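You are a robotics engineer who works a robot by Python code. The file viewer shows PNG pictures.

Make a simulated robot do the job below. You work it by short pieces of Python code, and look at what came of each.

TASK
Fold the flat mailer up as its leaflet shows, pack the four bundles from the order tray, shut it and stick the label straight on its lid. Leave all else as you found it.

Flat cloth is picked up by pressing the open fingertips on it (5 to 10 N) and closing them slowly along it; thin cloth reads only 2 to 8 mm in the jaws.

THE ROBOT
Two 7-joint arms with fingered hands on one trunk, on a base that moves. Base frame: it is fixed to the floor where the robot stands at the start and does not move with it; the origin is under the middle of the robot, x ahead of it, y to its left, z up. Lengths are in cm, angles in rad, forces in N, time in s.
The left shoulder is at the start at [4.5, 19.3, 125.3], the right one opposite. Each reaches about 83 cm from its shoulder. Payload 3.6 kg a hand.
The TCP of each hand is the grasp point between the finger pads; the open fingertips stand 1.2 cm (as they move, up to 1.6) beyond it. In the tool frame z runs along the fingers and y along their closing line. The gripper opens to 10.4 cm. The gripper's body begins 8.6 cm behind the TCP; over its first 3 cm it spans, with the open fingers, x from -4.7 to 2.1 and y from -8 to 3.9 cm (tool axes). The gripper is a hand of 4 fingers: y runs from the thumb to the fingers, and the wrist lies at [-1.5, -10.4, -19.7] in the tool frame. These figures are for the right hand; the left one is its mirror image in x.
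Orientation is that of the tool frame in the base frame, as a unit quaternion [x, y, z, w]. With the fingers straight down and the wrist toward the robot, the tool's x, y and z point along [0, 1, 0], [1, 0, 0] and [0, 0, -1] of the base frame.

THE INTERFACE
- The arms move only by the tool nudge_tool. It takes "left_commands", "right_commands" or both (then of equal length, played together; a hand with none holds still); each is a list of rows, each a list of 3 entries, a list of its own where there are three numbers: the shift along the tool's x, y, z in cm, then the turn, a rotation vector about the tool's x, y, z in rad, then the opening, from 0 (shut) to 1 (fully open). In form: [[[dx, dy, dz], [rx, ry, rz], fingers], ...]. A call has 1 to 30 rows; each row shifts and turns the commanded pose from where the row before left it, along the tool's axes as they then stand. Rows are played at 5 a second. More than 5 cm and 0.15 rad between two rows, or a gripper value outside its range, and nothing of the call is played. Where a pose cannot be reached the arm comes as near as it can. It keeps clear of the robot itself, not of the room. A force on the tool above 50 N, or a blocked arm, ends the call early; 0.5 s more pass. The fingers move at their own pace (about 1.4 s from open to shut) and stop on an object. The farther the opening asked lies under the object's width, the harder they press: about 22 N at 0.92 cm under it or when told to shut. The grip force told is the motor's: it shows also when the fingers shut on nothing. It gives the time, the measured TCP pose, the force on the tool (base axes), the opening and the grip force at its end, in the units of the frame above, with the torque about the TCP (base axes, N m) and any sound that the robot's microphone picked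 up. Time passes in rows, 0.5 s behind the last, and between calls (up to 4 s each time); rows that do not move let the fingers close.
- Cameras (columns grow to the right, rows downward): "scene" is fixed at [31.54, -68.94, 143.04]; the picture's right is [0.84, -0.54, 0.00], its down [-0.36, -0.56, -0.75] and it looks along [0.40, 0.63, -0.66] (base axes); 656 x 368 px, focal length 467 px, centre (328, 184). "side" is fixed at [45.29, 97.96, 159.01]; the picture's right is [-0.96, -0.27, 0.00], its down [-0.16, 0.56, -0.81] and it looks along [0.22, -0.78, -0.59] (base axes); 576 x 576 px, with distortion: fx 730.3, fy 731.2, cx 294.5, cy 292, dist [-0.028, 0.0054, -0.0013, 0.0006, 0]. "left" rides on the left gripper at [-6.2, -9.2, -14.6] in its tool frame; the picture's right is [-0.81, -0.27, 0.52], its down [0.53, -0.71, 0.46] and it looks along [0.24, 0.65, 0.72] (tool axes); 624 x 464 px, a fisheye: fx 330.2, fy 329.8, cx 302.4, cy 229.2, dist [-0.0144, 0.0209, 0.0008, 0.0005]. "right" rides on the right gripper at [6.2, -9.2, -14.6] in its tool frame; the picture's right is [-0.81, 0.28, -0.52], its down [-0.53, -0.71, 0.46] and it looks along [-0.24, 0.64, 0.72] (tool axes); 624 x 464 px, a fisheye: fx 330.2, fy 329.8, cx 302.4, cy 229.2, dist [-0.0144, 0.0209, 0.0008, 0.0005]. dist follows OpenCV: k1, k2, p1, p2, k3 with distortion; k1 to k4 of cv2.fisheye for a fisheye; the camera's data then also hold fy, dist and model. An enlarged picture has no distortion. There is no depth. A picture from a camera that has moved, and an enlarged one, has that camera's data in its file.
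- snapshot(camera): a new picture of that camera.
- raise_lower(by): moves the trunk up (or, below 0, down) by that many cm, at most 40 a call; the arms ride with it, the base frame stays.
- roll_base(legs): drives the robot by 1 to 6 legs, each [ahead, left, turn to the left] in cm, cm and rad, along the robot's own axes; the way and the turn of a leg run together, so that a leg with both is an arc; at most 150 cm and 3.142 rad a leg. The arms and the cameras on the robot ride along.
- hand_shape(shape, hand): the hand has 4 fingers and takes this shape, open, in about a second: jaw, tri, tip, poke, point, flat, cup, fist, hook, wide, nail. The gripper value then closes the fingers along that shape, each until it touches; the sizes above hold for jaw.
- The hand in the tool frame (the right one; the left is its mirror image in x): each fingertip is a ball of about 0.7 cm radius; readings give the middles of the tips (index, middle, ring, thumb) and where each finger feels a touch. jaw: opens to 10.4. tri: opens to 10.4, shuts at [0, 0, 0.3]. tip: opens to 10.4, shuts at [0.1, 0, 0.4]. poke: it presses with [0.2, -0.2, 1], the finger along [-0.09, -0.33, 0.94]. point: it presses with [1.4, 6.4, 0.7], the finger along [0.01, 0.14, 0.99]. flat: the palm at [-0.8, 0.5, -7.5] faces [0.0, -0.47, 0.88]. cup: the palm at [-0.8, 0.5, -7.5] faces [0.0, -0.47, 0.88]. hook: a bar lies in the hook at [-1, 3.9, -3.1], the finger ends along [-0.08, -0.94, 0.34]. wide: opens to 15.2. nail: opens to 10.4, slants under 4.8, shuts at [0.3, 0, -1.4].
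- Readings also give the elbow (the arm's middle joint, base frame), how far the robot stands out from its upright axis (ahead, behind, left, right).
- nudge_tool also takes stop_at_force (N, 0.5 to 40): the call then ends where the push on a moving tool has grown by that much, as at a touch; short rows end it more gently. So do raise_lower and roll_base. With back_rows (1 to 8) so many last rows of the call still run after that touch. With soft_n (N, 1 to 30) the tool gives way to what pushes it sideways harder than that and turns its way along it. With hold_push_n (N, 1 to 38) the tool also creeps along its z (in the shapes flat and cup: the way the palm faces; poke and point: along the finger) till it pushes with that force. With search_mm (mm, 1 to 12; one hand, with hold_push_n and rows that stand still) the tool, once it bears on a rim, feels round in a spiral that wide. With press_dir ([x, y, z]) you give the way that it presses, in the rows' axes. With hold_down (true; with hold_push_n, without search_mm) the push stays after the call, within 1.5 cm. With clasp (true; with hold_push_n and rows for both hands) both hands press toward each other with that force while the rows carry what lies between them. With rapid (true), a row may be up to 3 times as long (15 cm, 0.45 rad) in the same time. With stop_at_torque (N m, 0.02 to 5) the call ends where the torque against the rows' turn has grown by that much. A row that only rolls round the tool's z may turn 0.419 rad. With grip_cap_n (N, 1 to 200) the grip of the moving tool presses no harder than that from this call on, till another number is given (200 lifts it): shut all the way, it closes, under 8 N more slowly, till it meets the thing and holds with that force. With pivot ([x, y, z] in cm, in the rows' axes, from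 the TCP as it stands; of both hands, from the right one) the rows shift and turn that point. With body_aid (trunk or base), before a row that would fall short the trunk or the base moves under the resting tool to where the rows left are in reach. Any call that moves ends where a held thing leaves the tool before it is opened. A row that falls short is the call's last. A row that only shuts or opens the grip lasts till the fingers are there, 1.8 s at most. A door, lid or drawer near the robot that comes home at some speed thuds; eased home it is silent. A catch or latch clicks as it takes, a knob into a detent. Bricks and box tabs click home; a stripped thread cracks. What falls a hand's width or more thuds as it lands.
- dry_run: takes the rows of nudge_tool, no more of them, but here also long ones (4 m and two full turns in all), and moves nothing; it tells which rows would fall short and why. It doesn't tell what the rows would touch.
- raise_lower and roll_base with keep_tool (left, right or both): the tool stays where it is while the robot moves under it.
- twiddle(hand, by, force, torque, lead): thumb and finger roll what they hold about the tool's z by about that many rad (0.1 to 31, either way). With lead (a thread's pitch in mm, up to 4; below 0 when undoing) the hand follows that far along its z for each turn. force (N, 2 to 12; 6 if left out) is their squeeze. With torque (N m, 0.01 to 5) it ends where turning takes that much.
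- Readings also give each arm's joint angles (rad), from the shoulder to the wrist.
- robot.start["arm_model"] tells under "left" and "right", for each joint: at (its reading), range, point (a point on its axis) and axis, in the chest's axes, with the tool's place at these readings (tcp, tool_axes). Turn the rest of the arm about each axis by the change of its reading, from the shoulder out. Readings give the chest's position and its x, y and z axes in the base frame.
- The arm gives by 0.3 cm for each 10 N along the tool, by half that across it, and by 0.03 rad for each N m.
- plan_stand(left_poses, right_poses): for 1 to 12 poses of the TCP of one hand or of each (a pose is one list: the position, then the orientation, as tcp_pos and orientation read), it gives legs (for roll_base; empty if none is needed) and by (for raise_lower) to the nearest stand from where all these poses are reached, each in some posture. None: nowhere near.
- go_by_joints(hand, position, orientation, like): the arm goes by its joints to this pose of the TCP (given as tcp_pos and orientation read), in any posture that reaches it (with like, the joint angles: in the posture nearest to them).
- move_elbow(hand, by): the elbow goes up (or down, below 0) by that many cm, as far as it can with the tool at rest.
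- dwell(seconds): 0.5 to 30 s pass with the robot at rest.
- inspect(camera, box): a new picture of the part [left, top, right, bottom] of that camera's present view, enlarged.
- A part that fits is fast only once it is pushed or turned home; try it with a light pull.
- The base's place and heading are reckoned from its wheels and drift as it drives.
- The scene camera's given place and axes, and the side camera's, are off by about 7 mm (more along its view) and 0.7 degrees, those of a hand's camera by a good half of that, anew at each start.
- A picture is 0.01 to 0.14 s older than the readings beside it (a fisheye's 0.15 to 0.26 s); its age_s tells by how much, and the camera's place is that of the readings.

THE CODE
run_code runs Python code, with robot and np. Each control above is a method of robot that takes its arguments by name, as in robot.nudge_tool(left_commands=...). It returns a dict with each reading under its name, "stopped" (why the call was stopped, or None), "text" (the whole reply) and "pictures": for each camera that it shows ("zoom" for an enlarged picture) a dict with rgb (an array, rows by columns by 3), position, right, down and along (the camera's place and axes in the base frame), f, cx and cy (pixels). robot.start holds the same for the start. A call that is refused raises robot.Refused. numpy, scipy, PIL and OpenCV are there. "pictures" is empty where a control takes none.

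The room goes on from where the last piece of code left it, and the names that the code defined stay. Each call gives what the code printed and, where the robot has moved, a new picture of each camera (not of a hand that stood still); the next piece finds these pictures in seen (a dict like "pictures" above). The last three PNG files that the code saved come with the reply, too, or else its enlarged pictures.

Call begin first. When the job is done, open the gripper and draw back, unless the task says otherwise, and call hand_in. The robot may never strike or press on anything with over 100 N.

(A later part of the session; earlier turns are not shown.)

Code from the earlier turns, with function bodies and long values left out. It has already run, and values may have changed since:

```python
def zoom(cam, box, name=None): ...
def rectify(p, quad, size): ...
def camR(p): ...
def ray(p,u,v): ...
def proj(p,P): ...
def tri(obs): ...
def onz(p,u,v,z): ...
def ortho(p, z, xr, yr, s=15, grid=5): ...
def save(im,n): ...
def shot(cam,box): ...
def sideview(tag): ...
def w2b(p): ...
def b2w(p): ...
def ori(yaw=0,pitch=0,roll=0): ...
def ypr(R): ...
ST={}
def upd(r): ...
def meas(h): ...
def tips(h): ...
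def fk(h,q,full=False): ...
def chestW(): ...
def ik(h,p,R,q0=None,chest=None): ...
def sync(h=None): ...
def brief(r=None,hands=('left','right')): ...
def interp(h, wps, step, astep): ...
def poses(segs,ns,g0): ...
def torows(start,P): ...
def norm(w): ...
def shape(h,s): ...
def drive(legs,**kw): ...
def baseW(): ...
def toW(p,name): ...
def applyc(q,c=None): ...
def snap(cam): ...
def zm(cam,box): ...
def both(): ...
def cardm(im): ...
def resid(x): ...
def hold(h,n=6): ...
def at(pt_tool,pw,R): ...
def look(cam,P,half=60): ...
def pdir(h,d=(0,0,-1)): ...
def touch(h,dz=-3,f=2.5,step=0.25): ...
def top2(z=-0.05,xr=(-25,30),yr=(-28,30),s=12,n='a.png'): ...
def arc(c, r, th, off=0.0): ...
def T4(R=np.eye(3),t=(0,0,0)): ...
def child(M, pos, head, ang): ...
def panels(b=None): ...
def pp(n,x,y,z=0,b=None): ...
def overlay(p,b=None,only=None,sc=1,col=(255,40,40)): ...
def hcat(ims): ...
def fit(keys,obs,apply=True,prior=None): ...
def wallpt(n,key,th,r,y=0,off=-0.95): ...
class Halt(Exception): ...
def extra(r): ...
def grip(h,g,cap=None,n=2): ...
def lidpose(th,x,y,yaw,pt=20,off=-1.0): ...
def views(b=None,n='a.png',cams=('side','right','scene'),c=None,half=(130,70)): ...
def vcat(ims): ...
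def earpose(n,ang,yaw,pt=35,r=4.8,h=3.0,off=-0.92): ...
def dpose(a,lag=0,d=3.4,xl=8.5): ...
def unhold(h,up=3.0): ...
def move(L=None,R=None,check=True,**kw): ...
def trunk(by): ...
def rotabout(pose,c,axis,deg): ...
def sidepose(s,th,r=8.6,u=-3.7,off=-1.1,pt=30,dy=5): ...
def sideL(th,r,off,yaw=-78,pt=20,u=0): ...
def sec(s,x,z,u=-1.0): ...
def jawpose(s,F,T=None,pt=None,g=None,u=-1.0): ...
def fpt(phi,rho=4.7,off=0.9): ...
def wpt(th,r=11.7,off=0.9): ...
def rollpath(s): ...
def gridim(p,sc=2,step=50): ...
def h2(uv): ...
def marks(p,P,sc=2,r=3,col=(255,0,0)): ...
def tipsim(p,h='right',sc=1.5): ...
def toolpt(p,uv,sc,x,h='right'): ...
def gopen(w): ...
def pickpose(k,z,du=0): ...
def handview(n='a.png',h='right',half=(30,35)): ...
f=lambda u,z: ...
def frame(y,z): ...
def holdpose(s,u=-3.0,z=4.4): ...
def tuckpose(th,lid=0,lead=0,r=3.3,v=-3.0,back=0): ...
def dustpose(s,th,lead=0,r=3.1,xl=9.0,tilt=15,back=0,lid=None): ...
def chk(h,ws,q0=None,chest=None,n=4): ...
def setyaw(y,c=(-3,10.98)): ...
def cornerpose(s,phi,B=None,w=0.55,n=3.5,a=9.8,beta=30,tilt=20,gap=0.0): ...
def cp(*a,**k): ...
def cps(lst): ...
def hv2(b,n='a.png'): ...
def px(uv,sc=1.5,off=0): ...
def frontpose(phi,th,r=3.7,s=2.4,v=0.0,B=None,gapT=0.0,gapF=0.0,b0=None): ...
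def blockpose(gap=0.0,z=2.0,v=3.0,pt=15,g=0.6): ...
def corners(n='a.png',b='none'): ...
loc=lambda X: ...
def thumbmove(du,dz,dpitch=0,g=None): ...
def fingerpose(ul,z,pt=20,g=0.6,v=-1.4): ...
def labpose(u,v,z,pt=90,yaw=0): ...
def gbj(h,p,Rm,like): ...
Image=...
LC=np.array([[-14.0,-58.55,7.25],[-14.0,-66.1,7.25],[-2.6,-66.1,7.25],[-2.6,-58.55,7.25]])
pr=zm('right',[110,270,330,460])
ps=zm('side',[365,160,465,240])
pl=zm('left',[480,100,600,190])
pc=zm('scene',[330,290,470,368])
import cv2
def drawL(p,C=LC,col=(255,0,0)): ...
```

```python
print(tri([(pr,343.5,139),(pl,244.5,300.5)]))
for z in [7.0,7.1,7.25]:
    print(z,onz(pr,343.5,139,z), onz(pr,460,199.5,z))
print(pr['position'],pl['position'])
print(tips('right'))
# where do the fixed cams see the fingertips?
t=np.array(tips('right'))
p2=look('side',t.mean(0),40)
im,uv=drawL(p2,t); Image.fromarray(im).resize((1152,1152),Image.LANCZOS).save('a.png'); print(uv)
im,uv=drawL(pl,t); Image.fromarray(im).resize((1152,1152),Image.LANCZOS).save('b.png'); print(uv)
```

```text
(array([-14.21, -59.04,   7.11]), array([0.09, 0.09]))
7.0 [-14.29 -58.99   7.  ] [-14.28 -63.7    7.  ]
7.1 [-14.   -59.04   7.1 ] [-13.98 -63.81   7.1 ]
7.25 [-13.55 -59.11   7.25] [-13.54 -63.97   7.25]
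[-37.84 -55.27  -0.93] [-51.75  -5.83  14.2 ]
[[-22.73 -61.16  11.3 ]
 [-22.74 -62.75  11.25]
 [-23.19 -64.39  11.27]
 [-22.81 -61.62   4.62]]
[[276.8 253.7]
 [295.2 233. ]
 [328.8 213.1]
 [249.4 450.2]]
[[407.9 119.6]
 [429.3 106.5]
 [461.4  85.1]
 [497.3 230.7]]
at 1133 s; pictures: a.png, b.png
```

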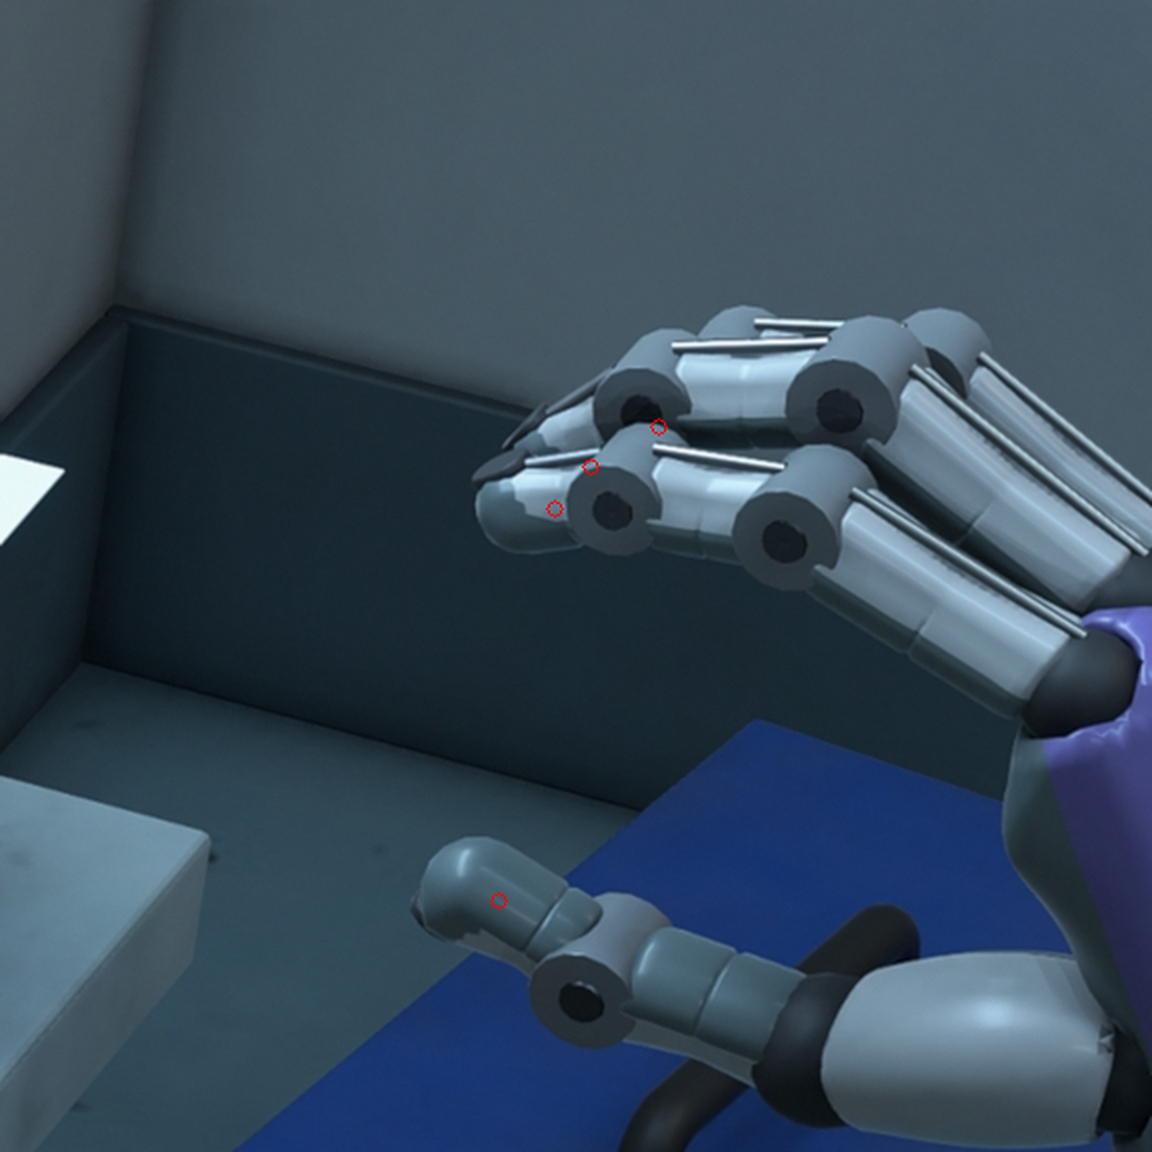

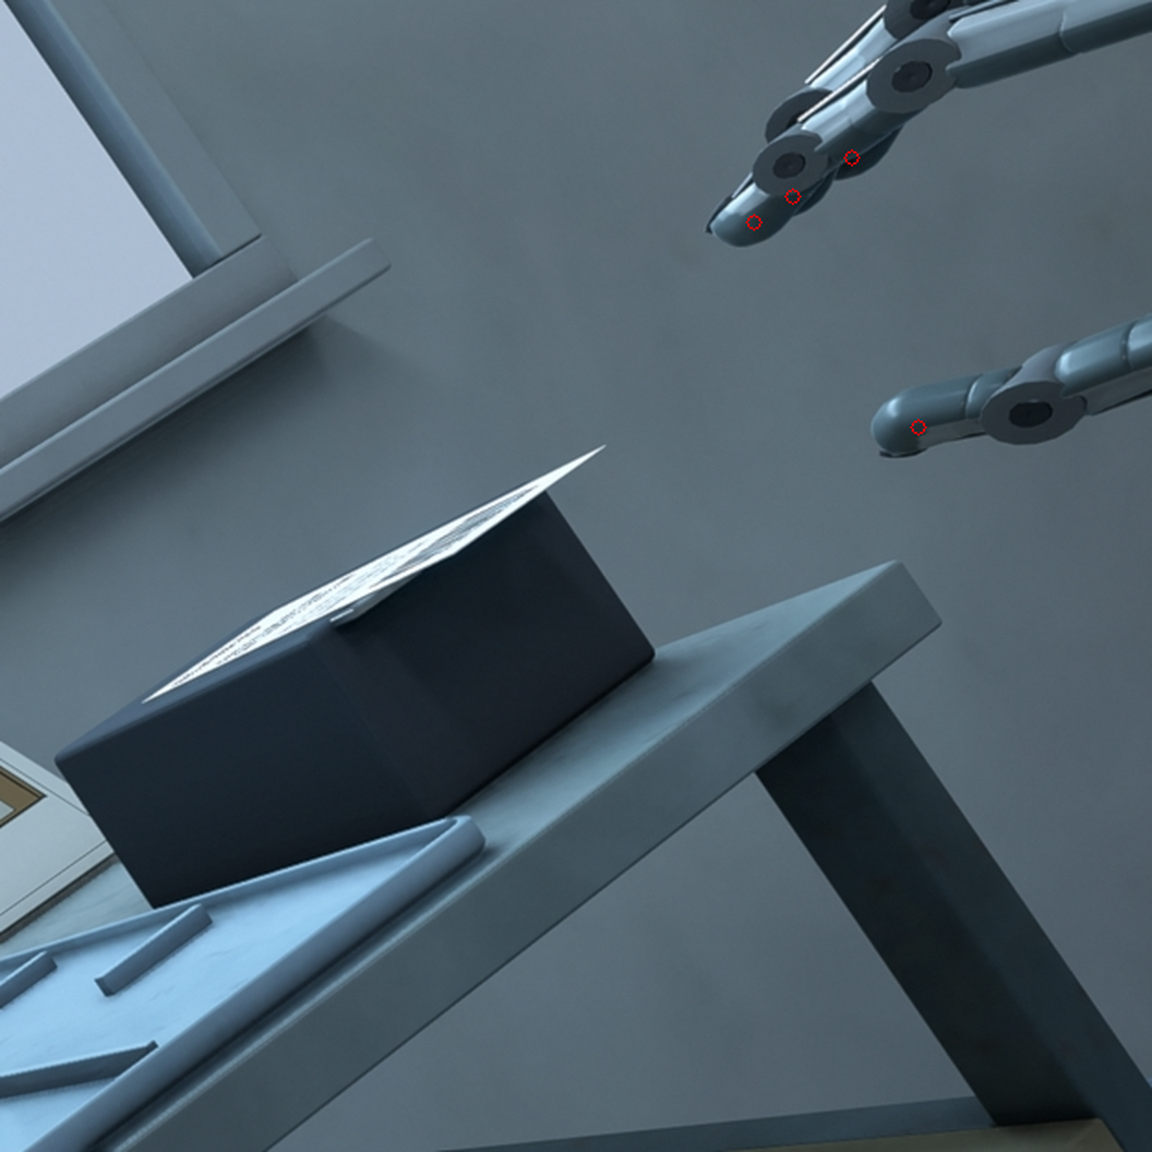

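```python
shape('right','tri')
grip('right',0.3)
print(ST['right_fingertips'])
p,R=labpose(-17.0,-62.8,7.1)
print(p,ypr(R))
move(R=(p,R),step=1.0)
print(ST['right_joint angles'],np.round(tips('right'),2))
def trio(P=(-14,-62,7.2),hs=(30,45,45),names='abc'):
    global Q
    Q={}
    Q['side']=look('side',np.array(P,float),hs[0]); Q['left']=look('left',np.array(P,float),hs[1]); Q['right']=look('right',np.array(P,float),hs[2]*2)
    for (k,p),n in zip(Q.items(),names):
        im=p['rgb']; Image.fromarray(im).resize((im.shape[1]*2,im.shape[0]*2),Image.LANCZOS).save(n+'.png')
trio()
```

```text
R [-23.03 -61.66   8.08] ypr [-127.   90.  127.] F [-0.1 -0.1 -0.1] w 3.15 gf 0.0 dcmd [ 0.03  0.16 -0.08] 
[[0.96, 2.18, 0.4], [-1.0, 2.31, 0.29], [-2.51, -0.69, -5.55], [0.02, -2.31, 0.3]]
[-17.35 -62.8    7.1 ] [ 0. 90.  0.]
R [-17.49 -63.     7.29] ypr [-141.   90.  141.] F [ 0.  -0.4 -0.4] w 3.1 gf 0.0 dcmd [ 0.14  0.2  -0.19] 
[0.607, 0.192, 0.019, 1.422, 0.14, 0.761, 0.072] [[-17.09 -62.05   9.48]
 [-17.21 -64.01   9.6 ]
 [-23.04 -65.5    6.57]
 [-17.18 -62.97   4.98]]
at 1137 s; pictures: scene, right, side, a.png, b.png, c.png
```

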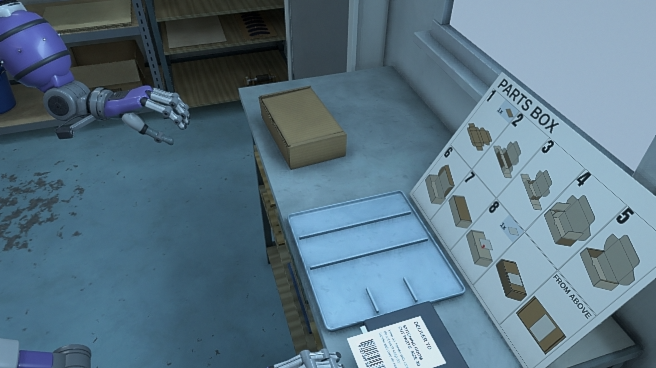

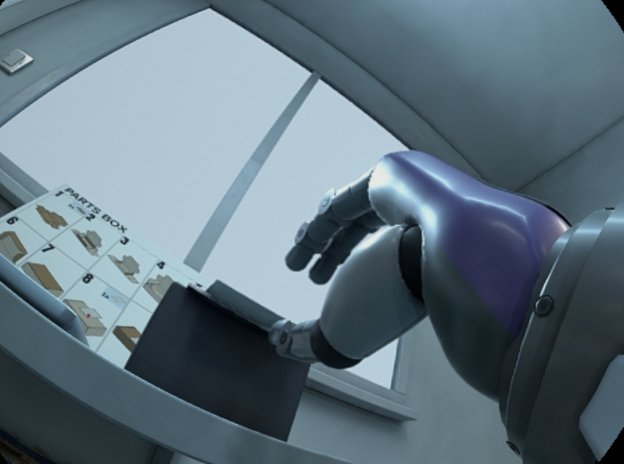

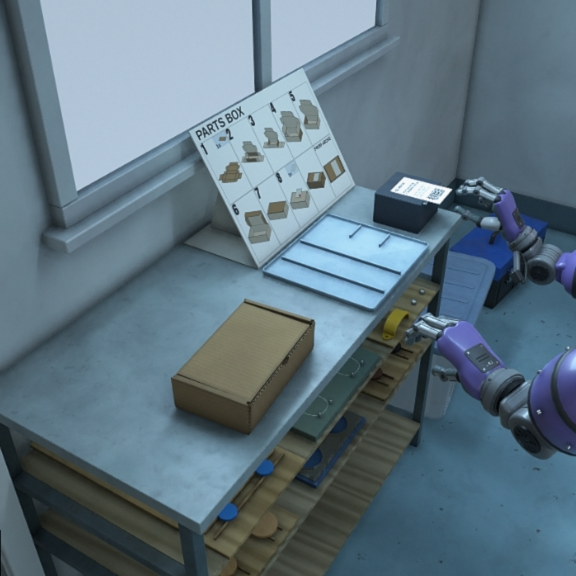

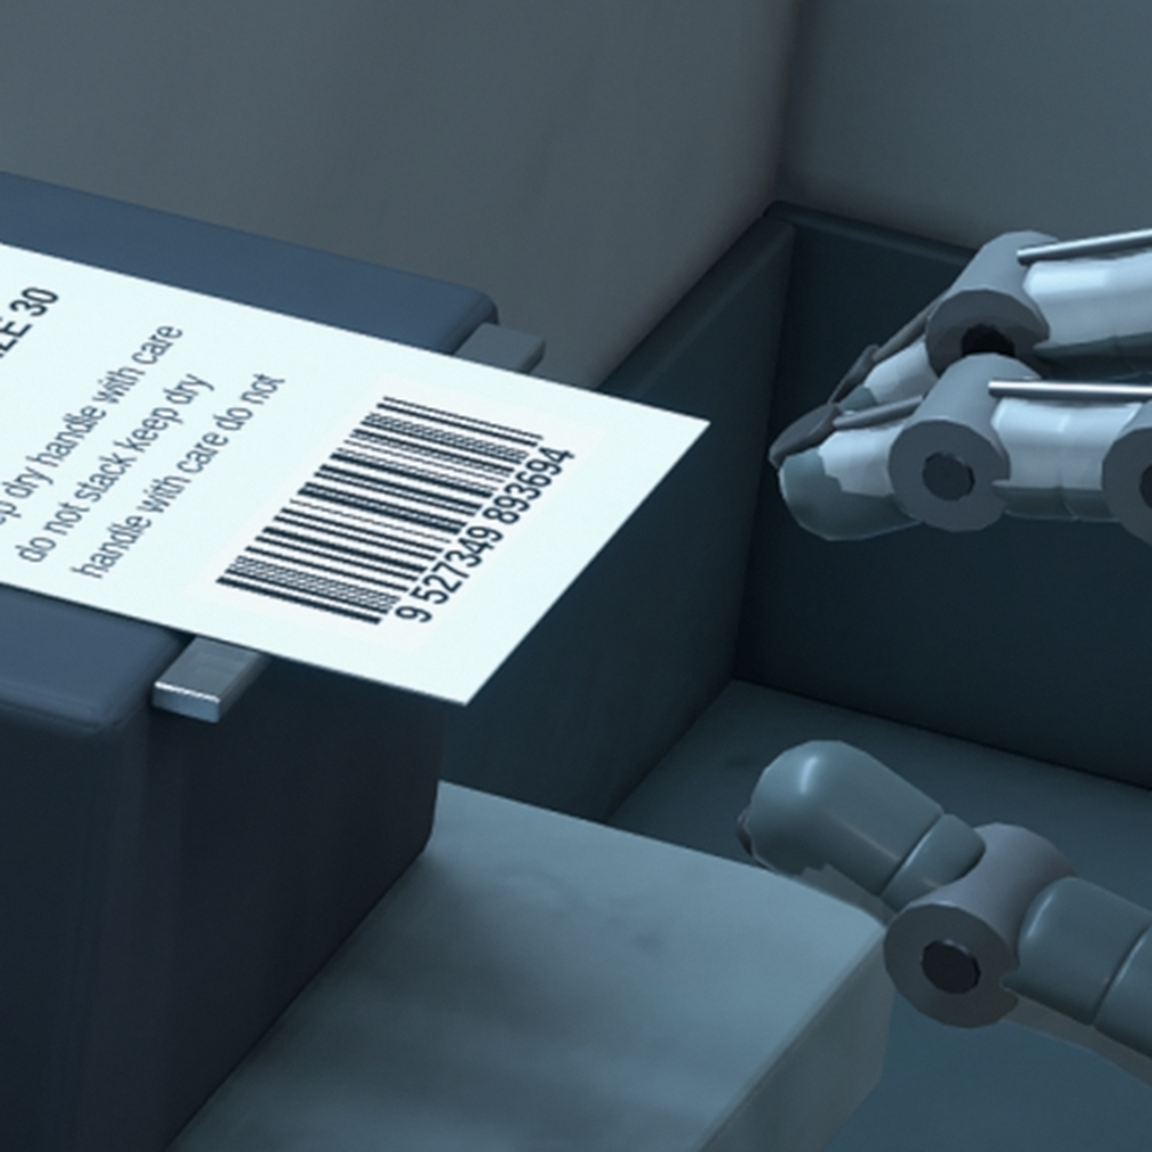

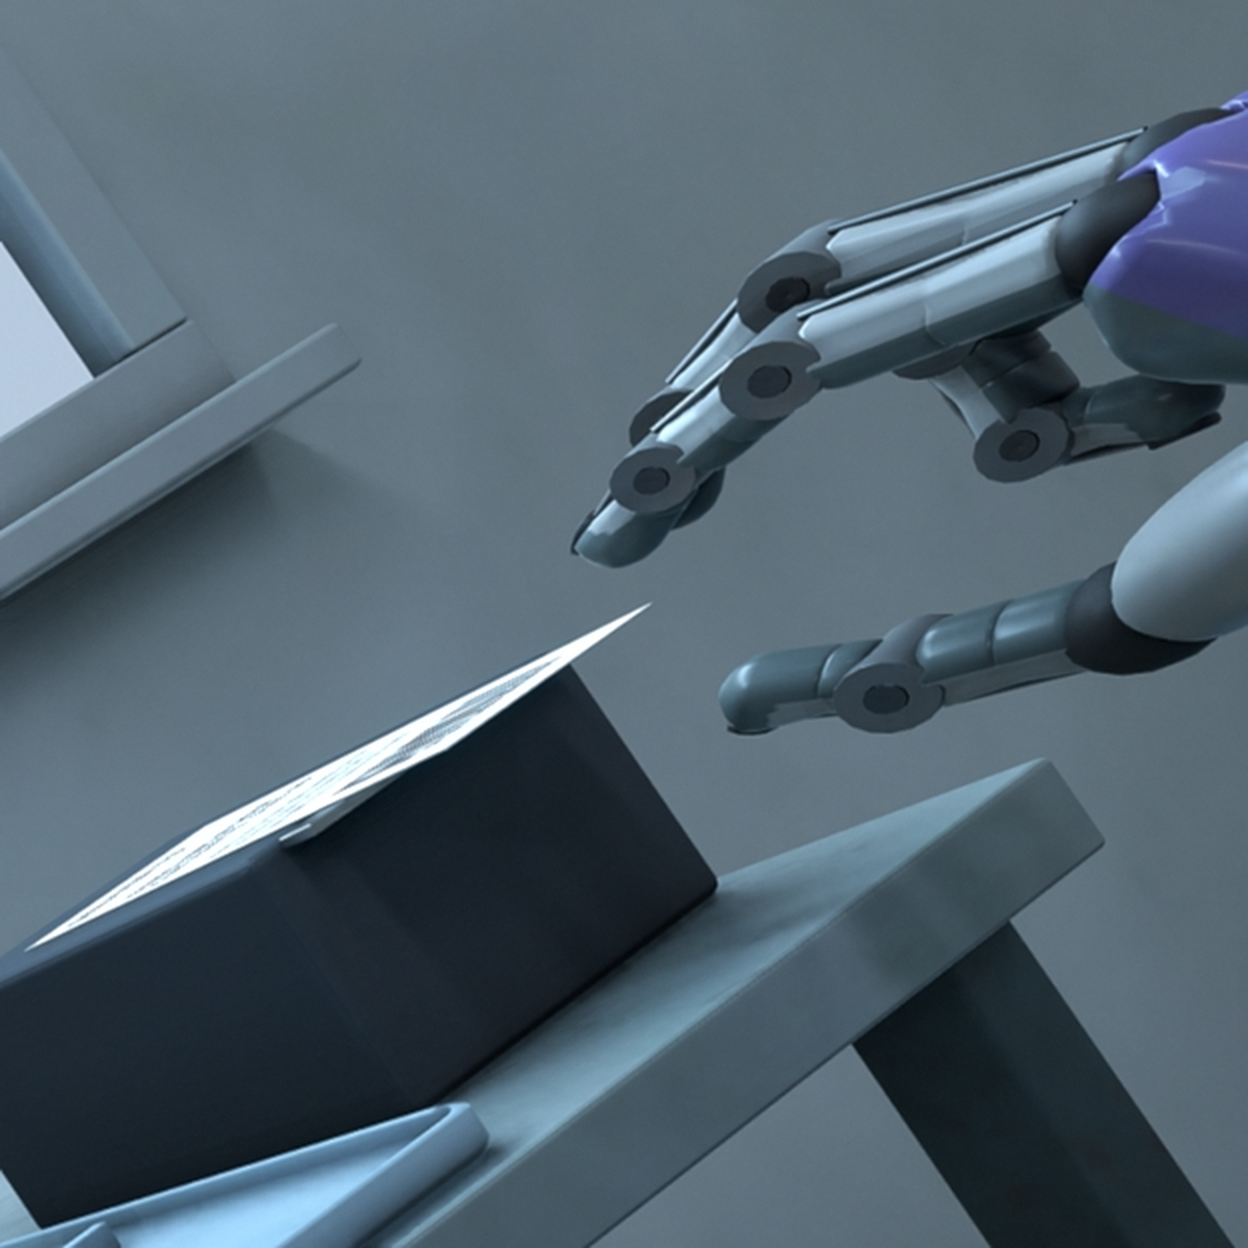

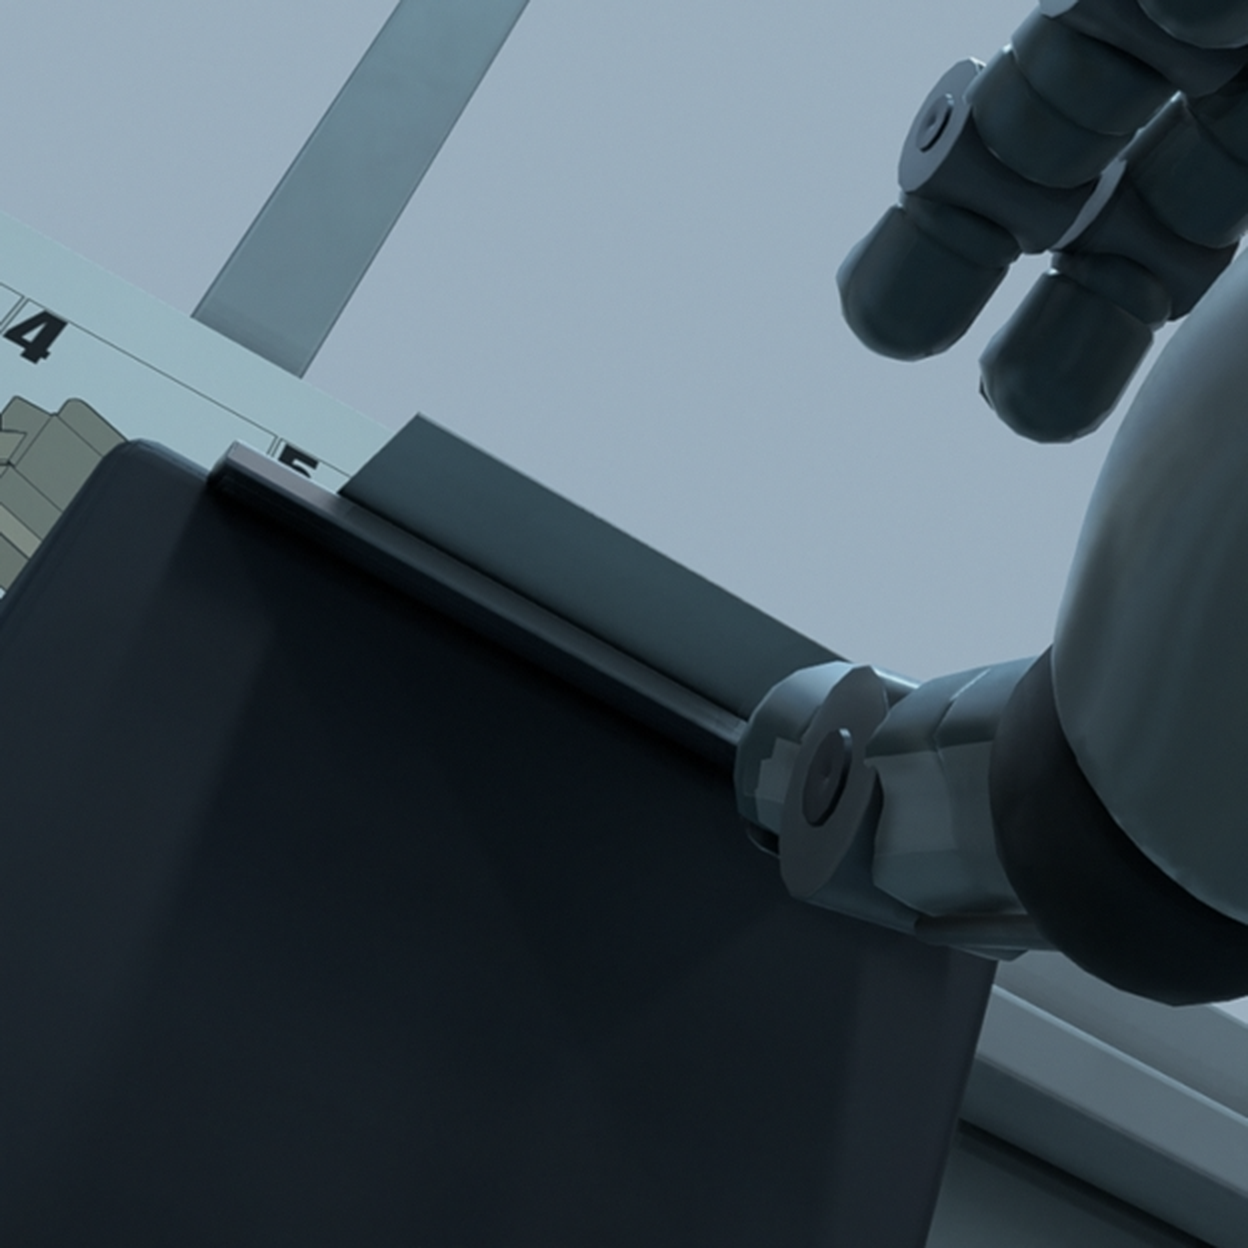

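```python
S,Lp,Rp=Q['side'],Q['left'],Q['right']
def t2(*a): return tri([(p,x/2,y/2) for p,x,y in a])
I=t2((S,832,488),(Lp,612,535)); T=t2((S,812,805),(Lp,752,693))
FL=t2((S,467,702),(Lp,449,748)); FR=t2((S,711,423),(Lp,651,603))
print(I,T,FL,FR,sep='\n')
t=np.array(tips('right'))
print('off',I[0]-t[0],T[0]-t[3])
off=(I[0]-t[0]+T[0]-t[3])/2
print('FL,FR hand frame',FL[0]-off,FR[0]-off)
print('right cam 2 views',tri([(Rp,419/2,413/2),(pr,343.5,139)]))
print(np.array(proj(Rp,t))*2)
for z in [7.0,7.1,7.2,7.3]: print(onz(Rp,419/2,413/2,z),onz(Rp,840/2,653/2,z))
```

```text
(array([-17.01, -61.94,   9.32]), array([0.27, 0.27]))
(array([-16.92, -62.97,   4.77]), array([0.17, 0.17]))
(array([-14.01, -59.33,   7.03]), array([0.21, 0.21]))
(array([-14.  , -66.75,   7.08]), array([0.2, 0.2]))
off [ 0.08  0.1  -0.16] [ 0.26  0.   -0.21]
FL,FR hand frame [-14.18 -59.38   7.21] [-14.17 -66.8    7.27]
right cam 2 views (array([-14.59, -58.95,   6.9 ]), array([0.01, 0.01]))
[[ 890.4   270.12]
 [1056.09  355.33]
 [1577.6   504.06]
 [ 831.78  726.53]]
[-14.39 -58.98   7.  ] [-14.36 -63.99   7.  ]
[-14.19 -59.01   7.1 ] [-14.16 -64.07   7.1 ]
[-13.99 -59.04   7.2 ] [-13.95 -64.16   7.2 ]
[-13.78 -59.06   7.3 ] [-13.75 -64.24   7.3 ]
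at 1137 s; pictures: none, as the robot has not moved
```

```python
p,R=labpose(-13.1,-62.9,7.2)
move(R=(p,R),step=0.6,still=2,stop_at_force=3)
grip('right',0.10)
print(ST['right_joint angles'],np.round(tips('right'),2))
trio()
```

```text
R [-13.3  -62.86   7.1 ] ypr [ 26.  90. -26.] F [-0.1  0.2  0.2] w 3.1 gf 0.0 dcmd [-0.15 -0.04  0.1 ] 
R [-13.31 -62.87   7.11] ypr [ 16.  90. -16.] F [ 0.3 -0.1  0.1] w 1.13 gf 0.1 dcmd [-0.14 -0.03  0.09] 
[0.747, 0.19, -0.007, 1.262, 0.127, 0.775, 0.075] [[-12.95 -61.97   8.44]
 [-12.82 -63.77   8.34]
 [-18.87 -65.37   6.46]
 [-13.01 -62.91   5.83]]
at 1141 s; pictures: scene, right, side, a.png, b.png, c.png
```

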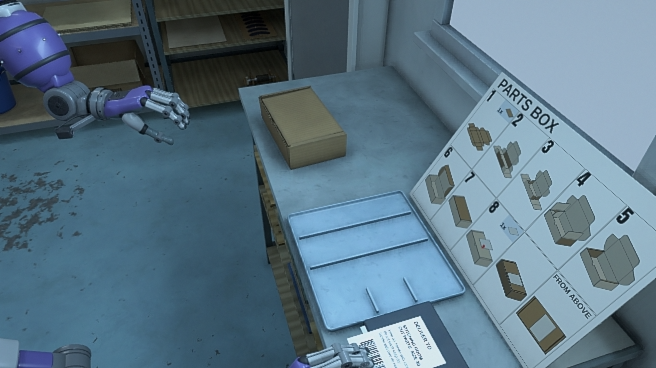

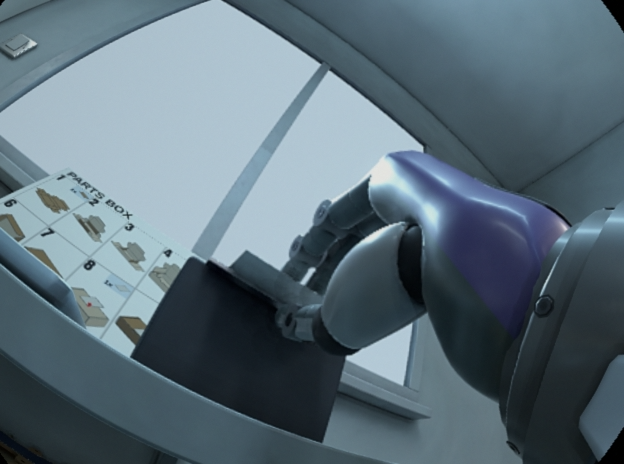

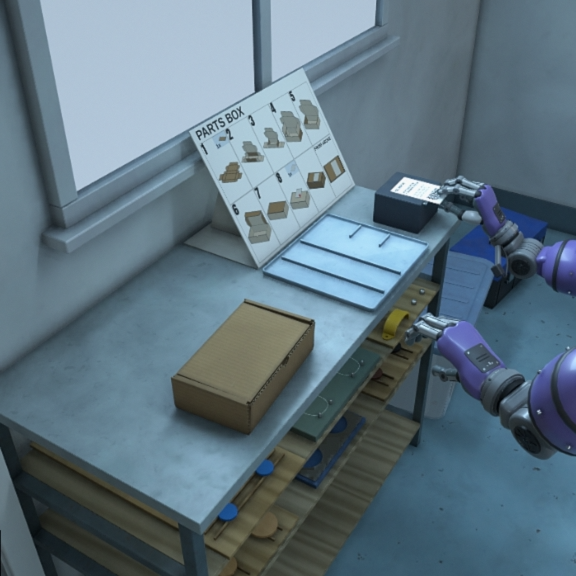

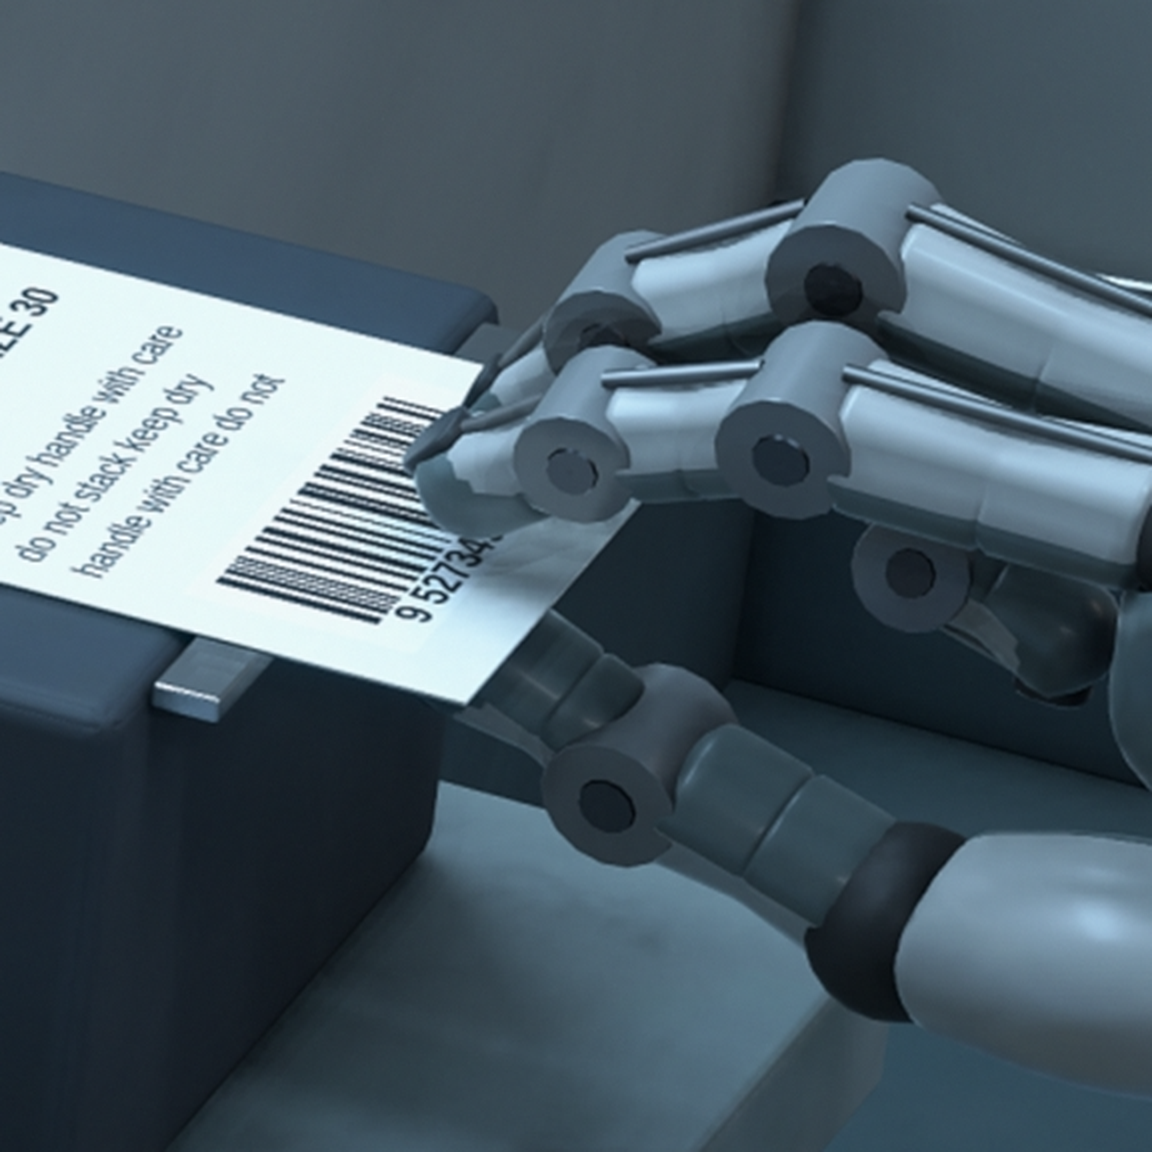

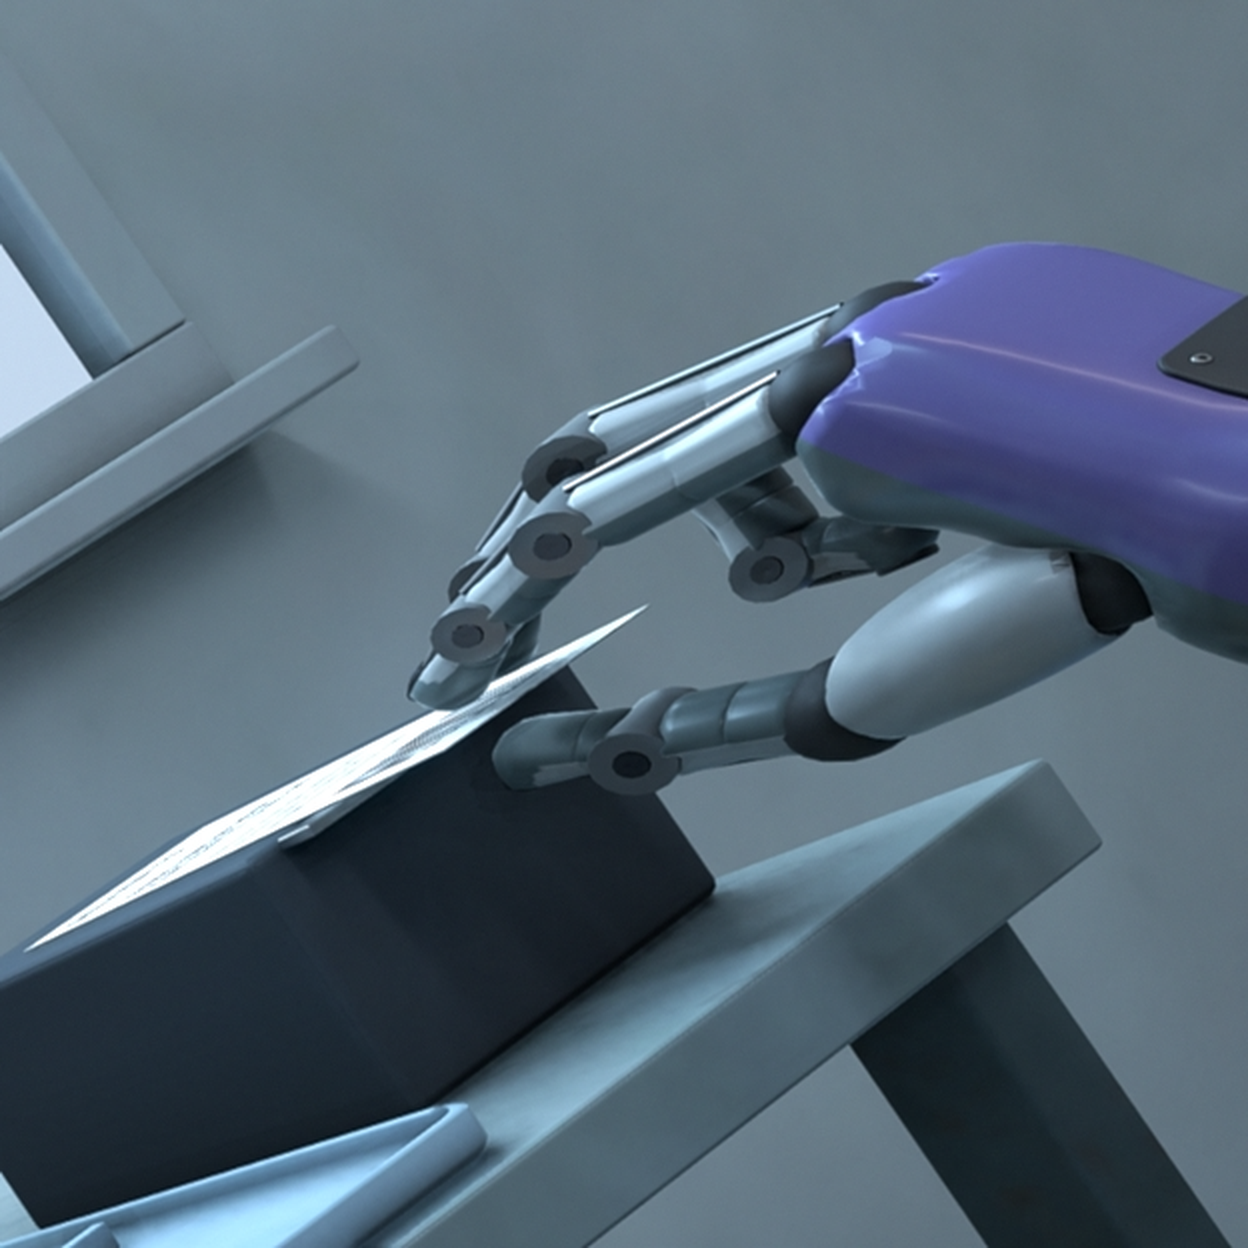

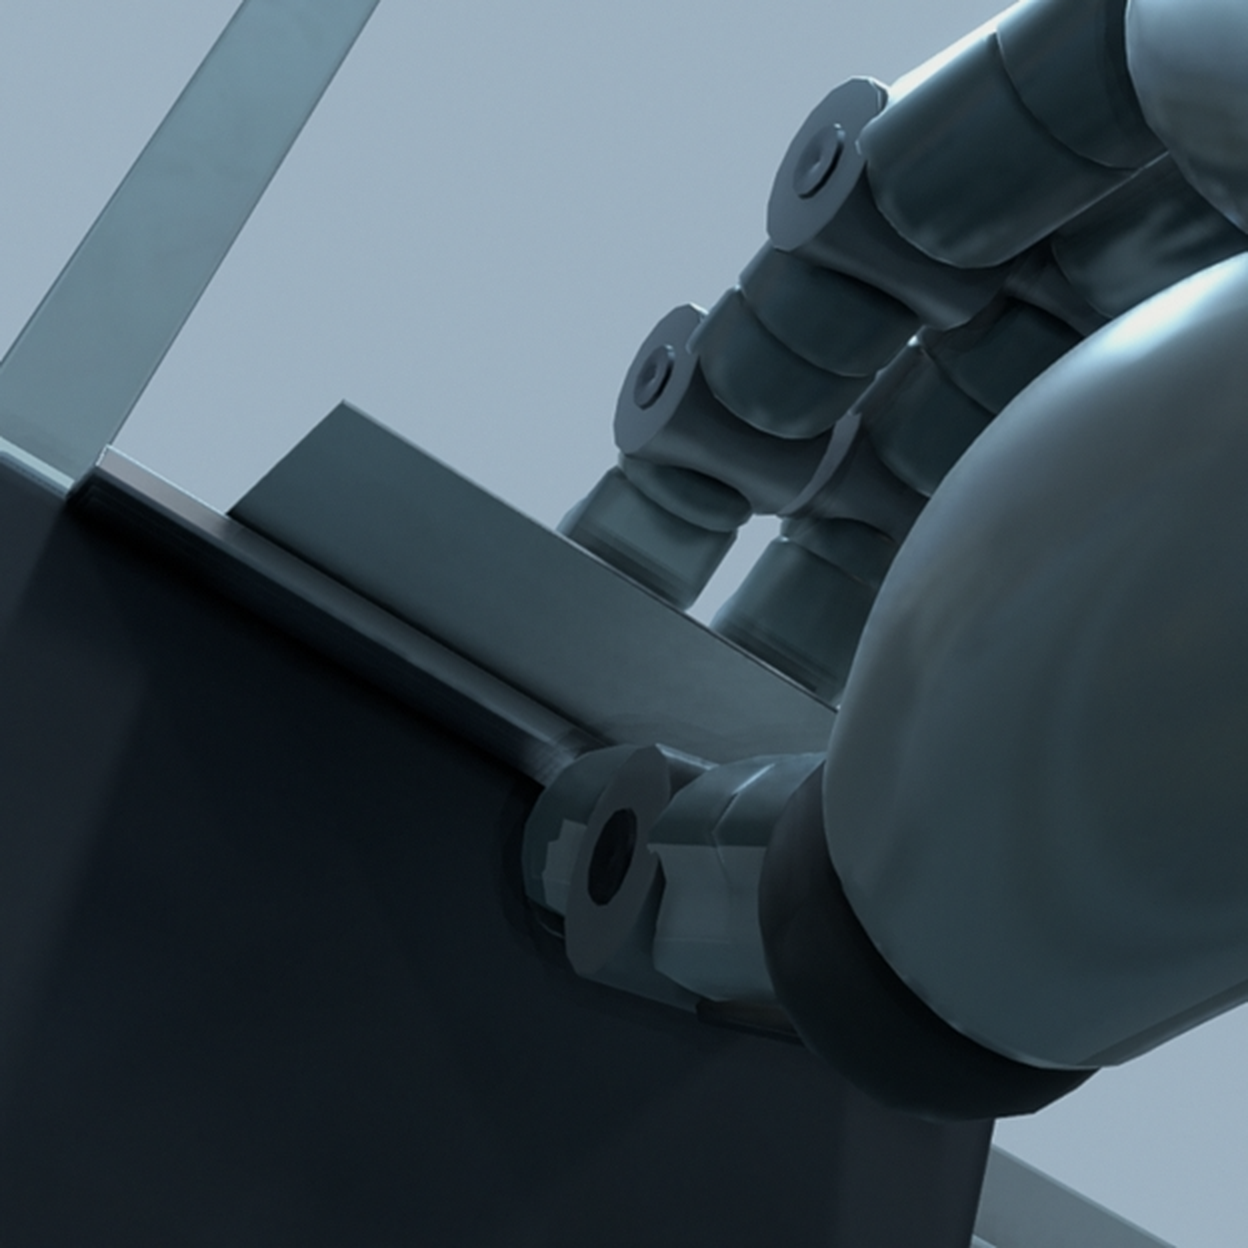

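```python
p,R=labpose(-13.15,-62.9,7.28)
move(R=(p,R),still=1)
grip('right',0.0,cap=10,n=4)
print(ST['text'])
print(np.round(tips('right'),2))
trio()
```

```text
R [-13.47 -62.83   7.18] ypr [ 19.  90. -19.] F [-0.   0.1  0.3] w 1.08 gf 0.0 dcmd [-0.03 -0.07  0.1 ] 
R [-13.49 -62.82   7.14] ypr [ 16.  90. -16.] F [0.5 0.5 0.7] w 0.05 gf 9.6 dcmd [-0.01 -0.08  0.14] {'touch': [[0.77, 0.11, 0.35], [-0.86, 0.12, 0.28], None, [-0.02, 0.18, 0.21]]}
time_s: 1142.7
left_tcp_pos: [47.65, 13.47, 88.3]
left_orientation: [0.821, 0.383, 0.177, 0.384]
left_contact_force: [-0.6, -0.6, 0.4]
left_mean force: [-0.13, 0.02, 0.17]
left_torque: [0.01, 0.01, -0.04]
left_gripper_width: 4.17
left_grasp_force: 0.1
left_shape: jaw
left_fingertips: [[-0.63, 2.8, 0.35], [1.11, 2.78, 0.41], [2.67, 2.87, -0.02], [0.01, -2.86, 0.32]]
left_joint angles: [0.222, 1.958, -0.654, 2.231, 1.625, 1.016, -0.237]
left_elbow: [22.98, 39.7, 118.06]
right_tcp_pos: [51.84, -45.05, 83.44]
right_orientation: [0.564, 0.431, 0.427, 0.561]
right_contact_force: [2.0, -0.3, -0.6]
right_mean force: [0.62, 0.35, 0.71]
right_torque: [-0.02, -0.01, 0.0]
right_gripper_width: 0.05
right_grasp_force: 9.6
right_shape: tri
right_fingertips: [[0.84, 0.63, 0.43], [-0.96, 0.6, 0.34], [-2.49, -0.69, -6.16], [-0.05, -0.53, 0.18]]
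right_touch: [[0.77, 0.11, 0.35], [-0.86, 0.12, 0.28], -, [-0.02, 0.18, 0.21]]
right_joint angles: [0.744, 0.19, -0.007, 1.269, 0.127, 0.771, 0.075]
right_elbow: [5.77, -32.07, 79.77]
right joints allow a turn about the tool's z of: [1.222, -1.92]
trunk travel left (down, up): [-32.5, 21.1]
robot x, y, heading: [-2.94, -3.35, -0.271]
stands out: [65.6, 27.9, 56.0, 33.1]
chest position: [3.16, -5.19, 110.4]
chest axes: [[0.8087, -0.2227, -0.5444], [0.2655, 0.9641, -0.0001], [0.5248, -0.1445, 0.8389]]
[[-13.06 -61.98   7.77]
 [-13.15 -63.78   7.74]
 [-19.66 -65.3    6.5 ]
 [-13.32 -62.87   6.61]]
at 1143 s; pictures: scene, right, side, a.png, b.png, c.png
```

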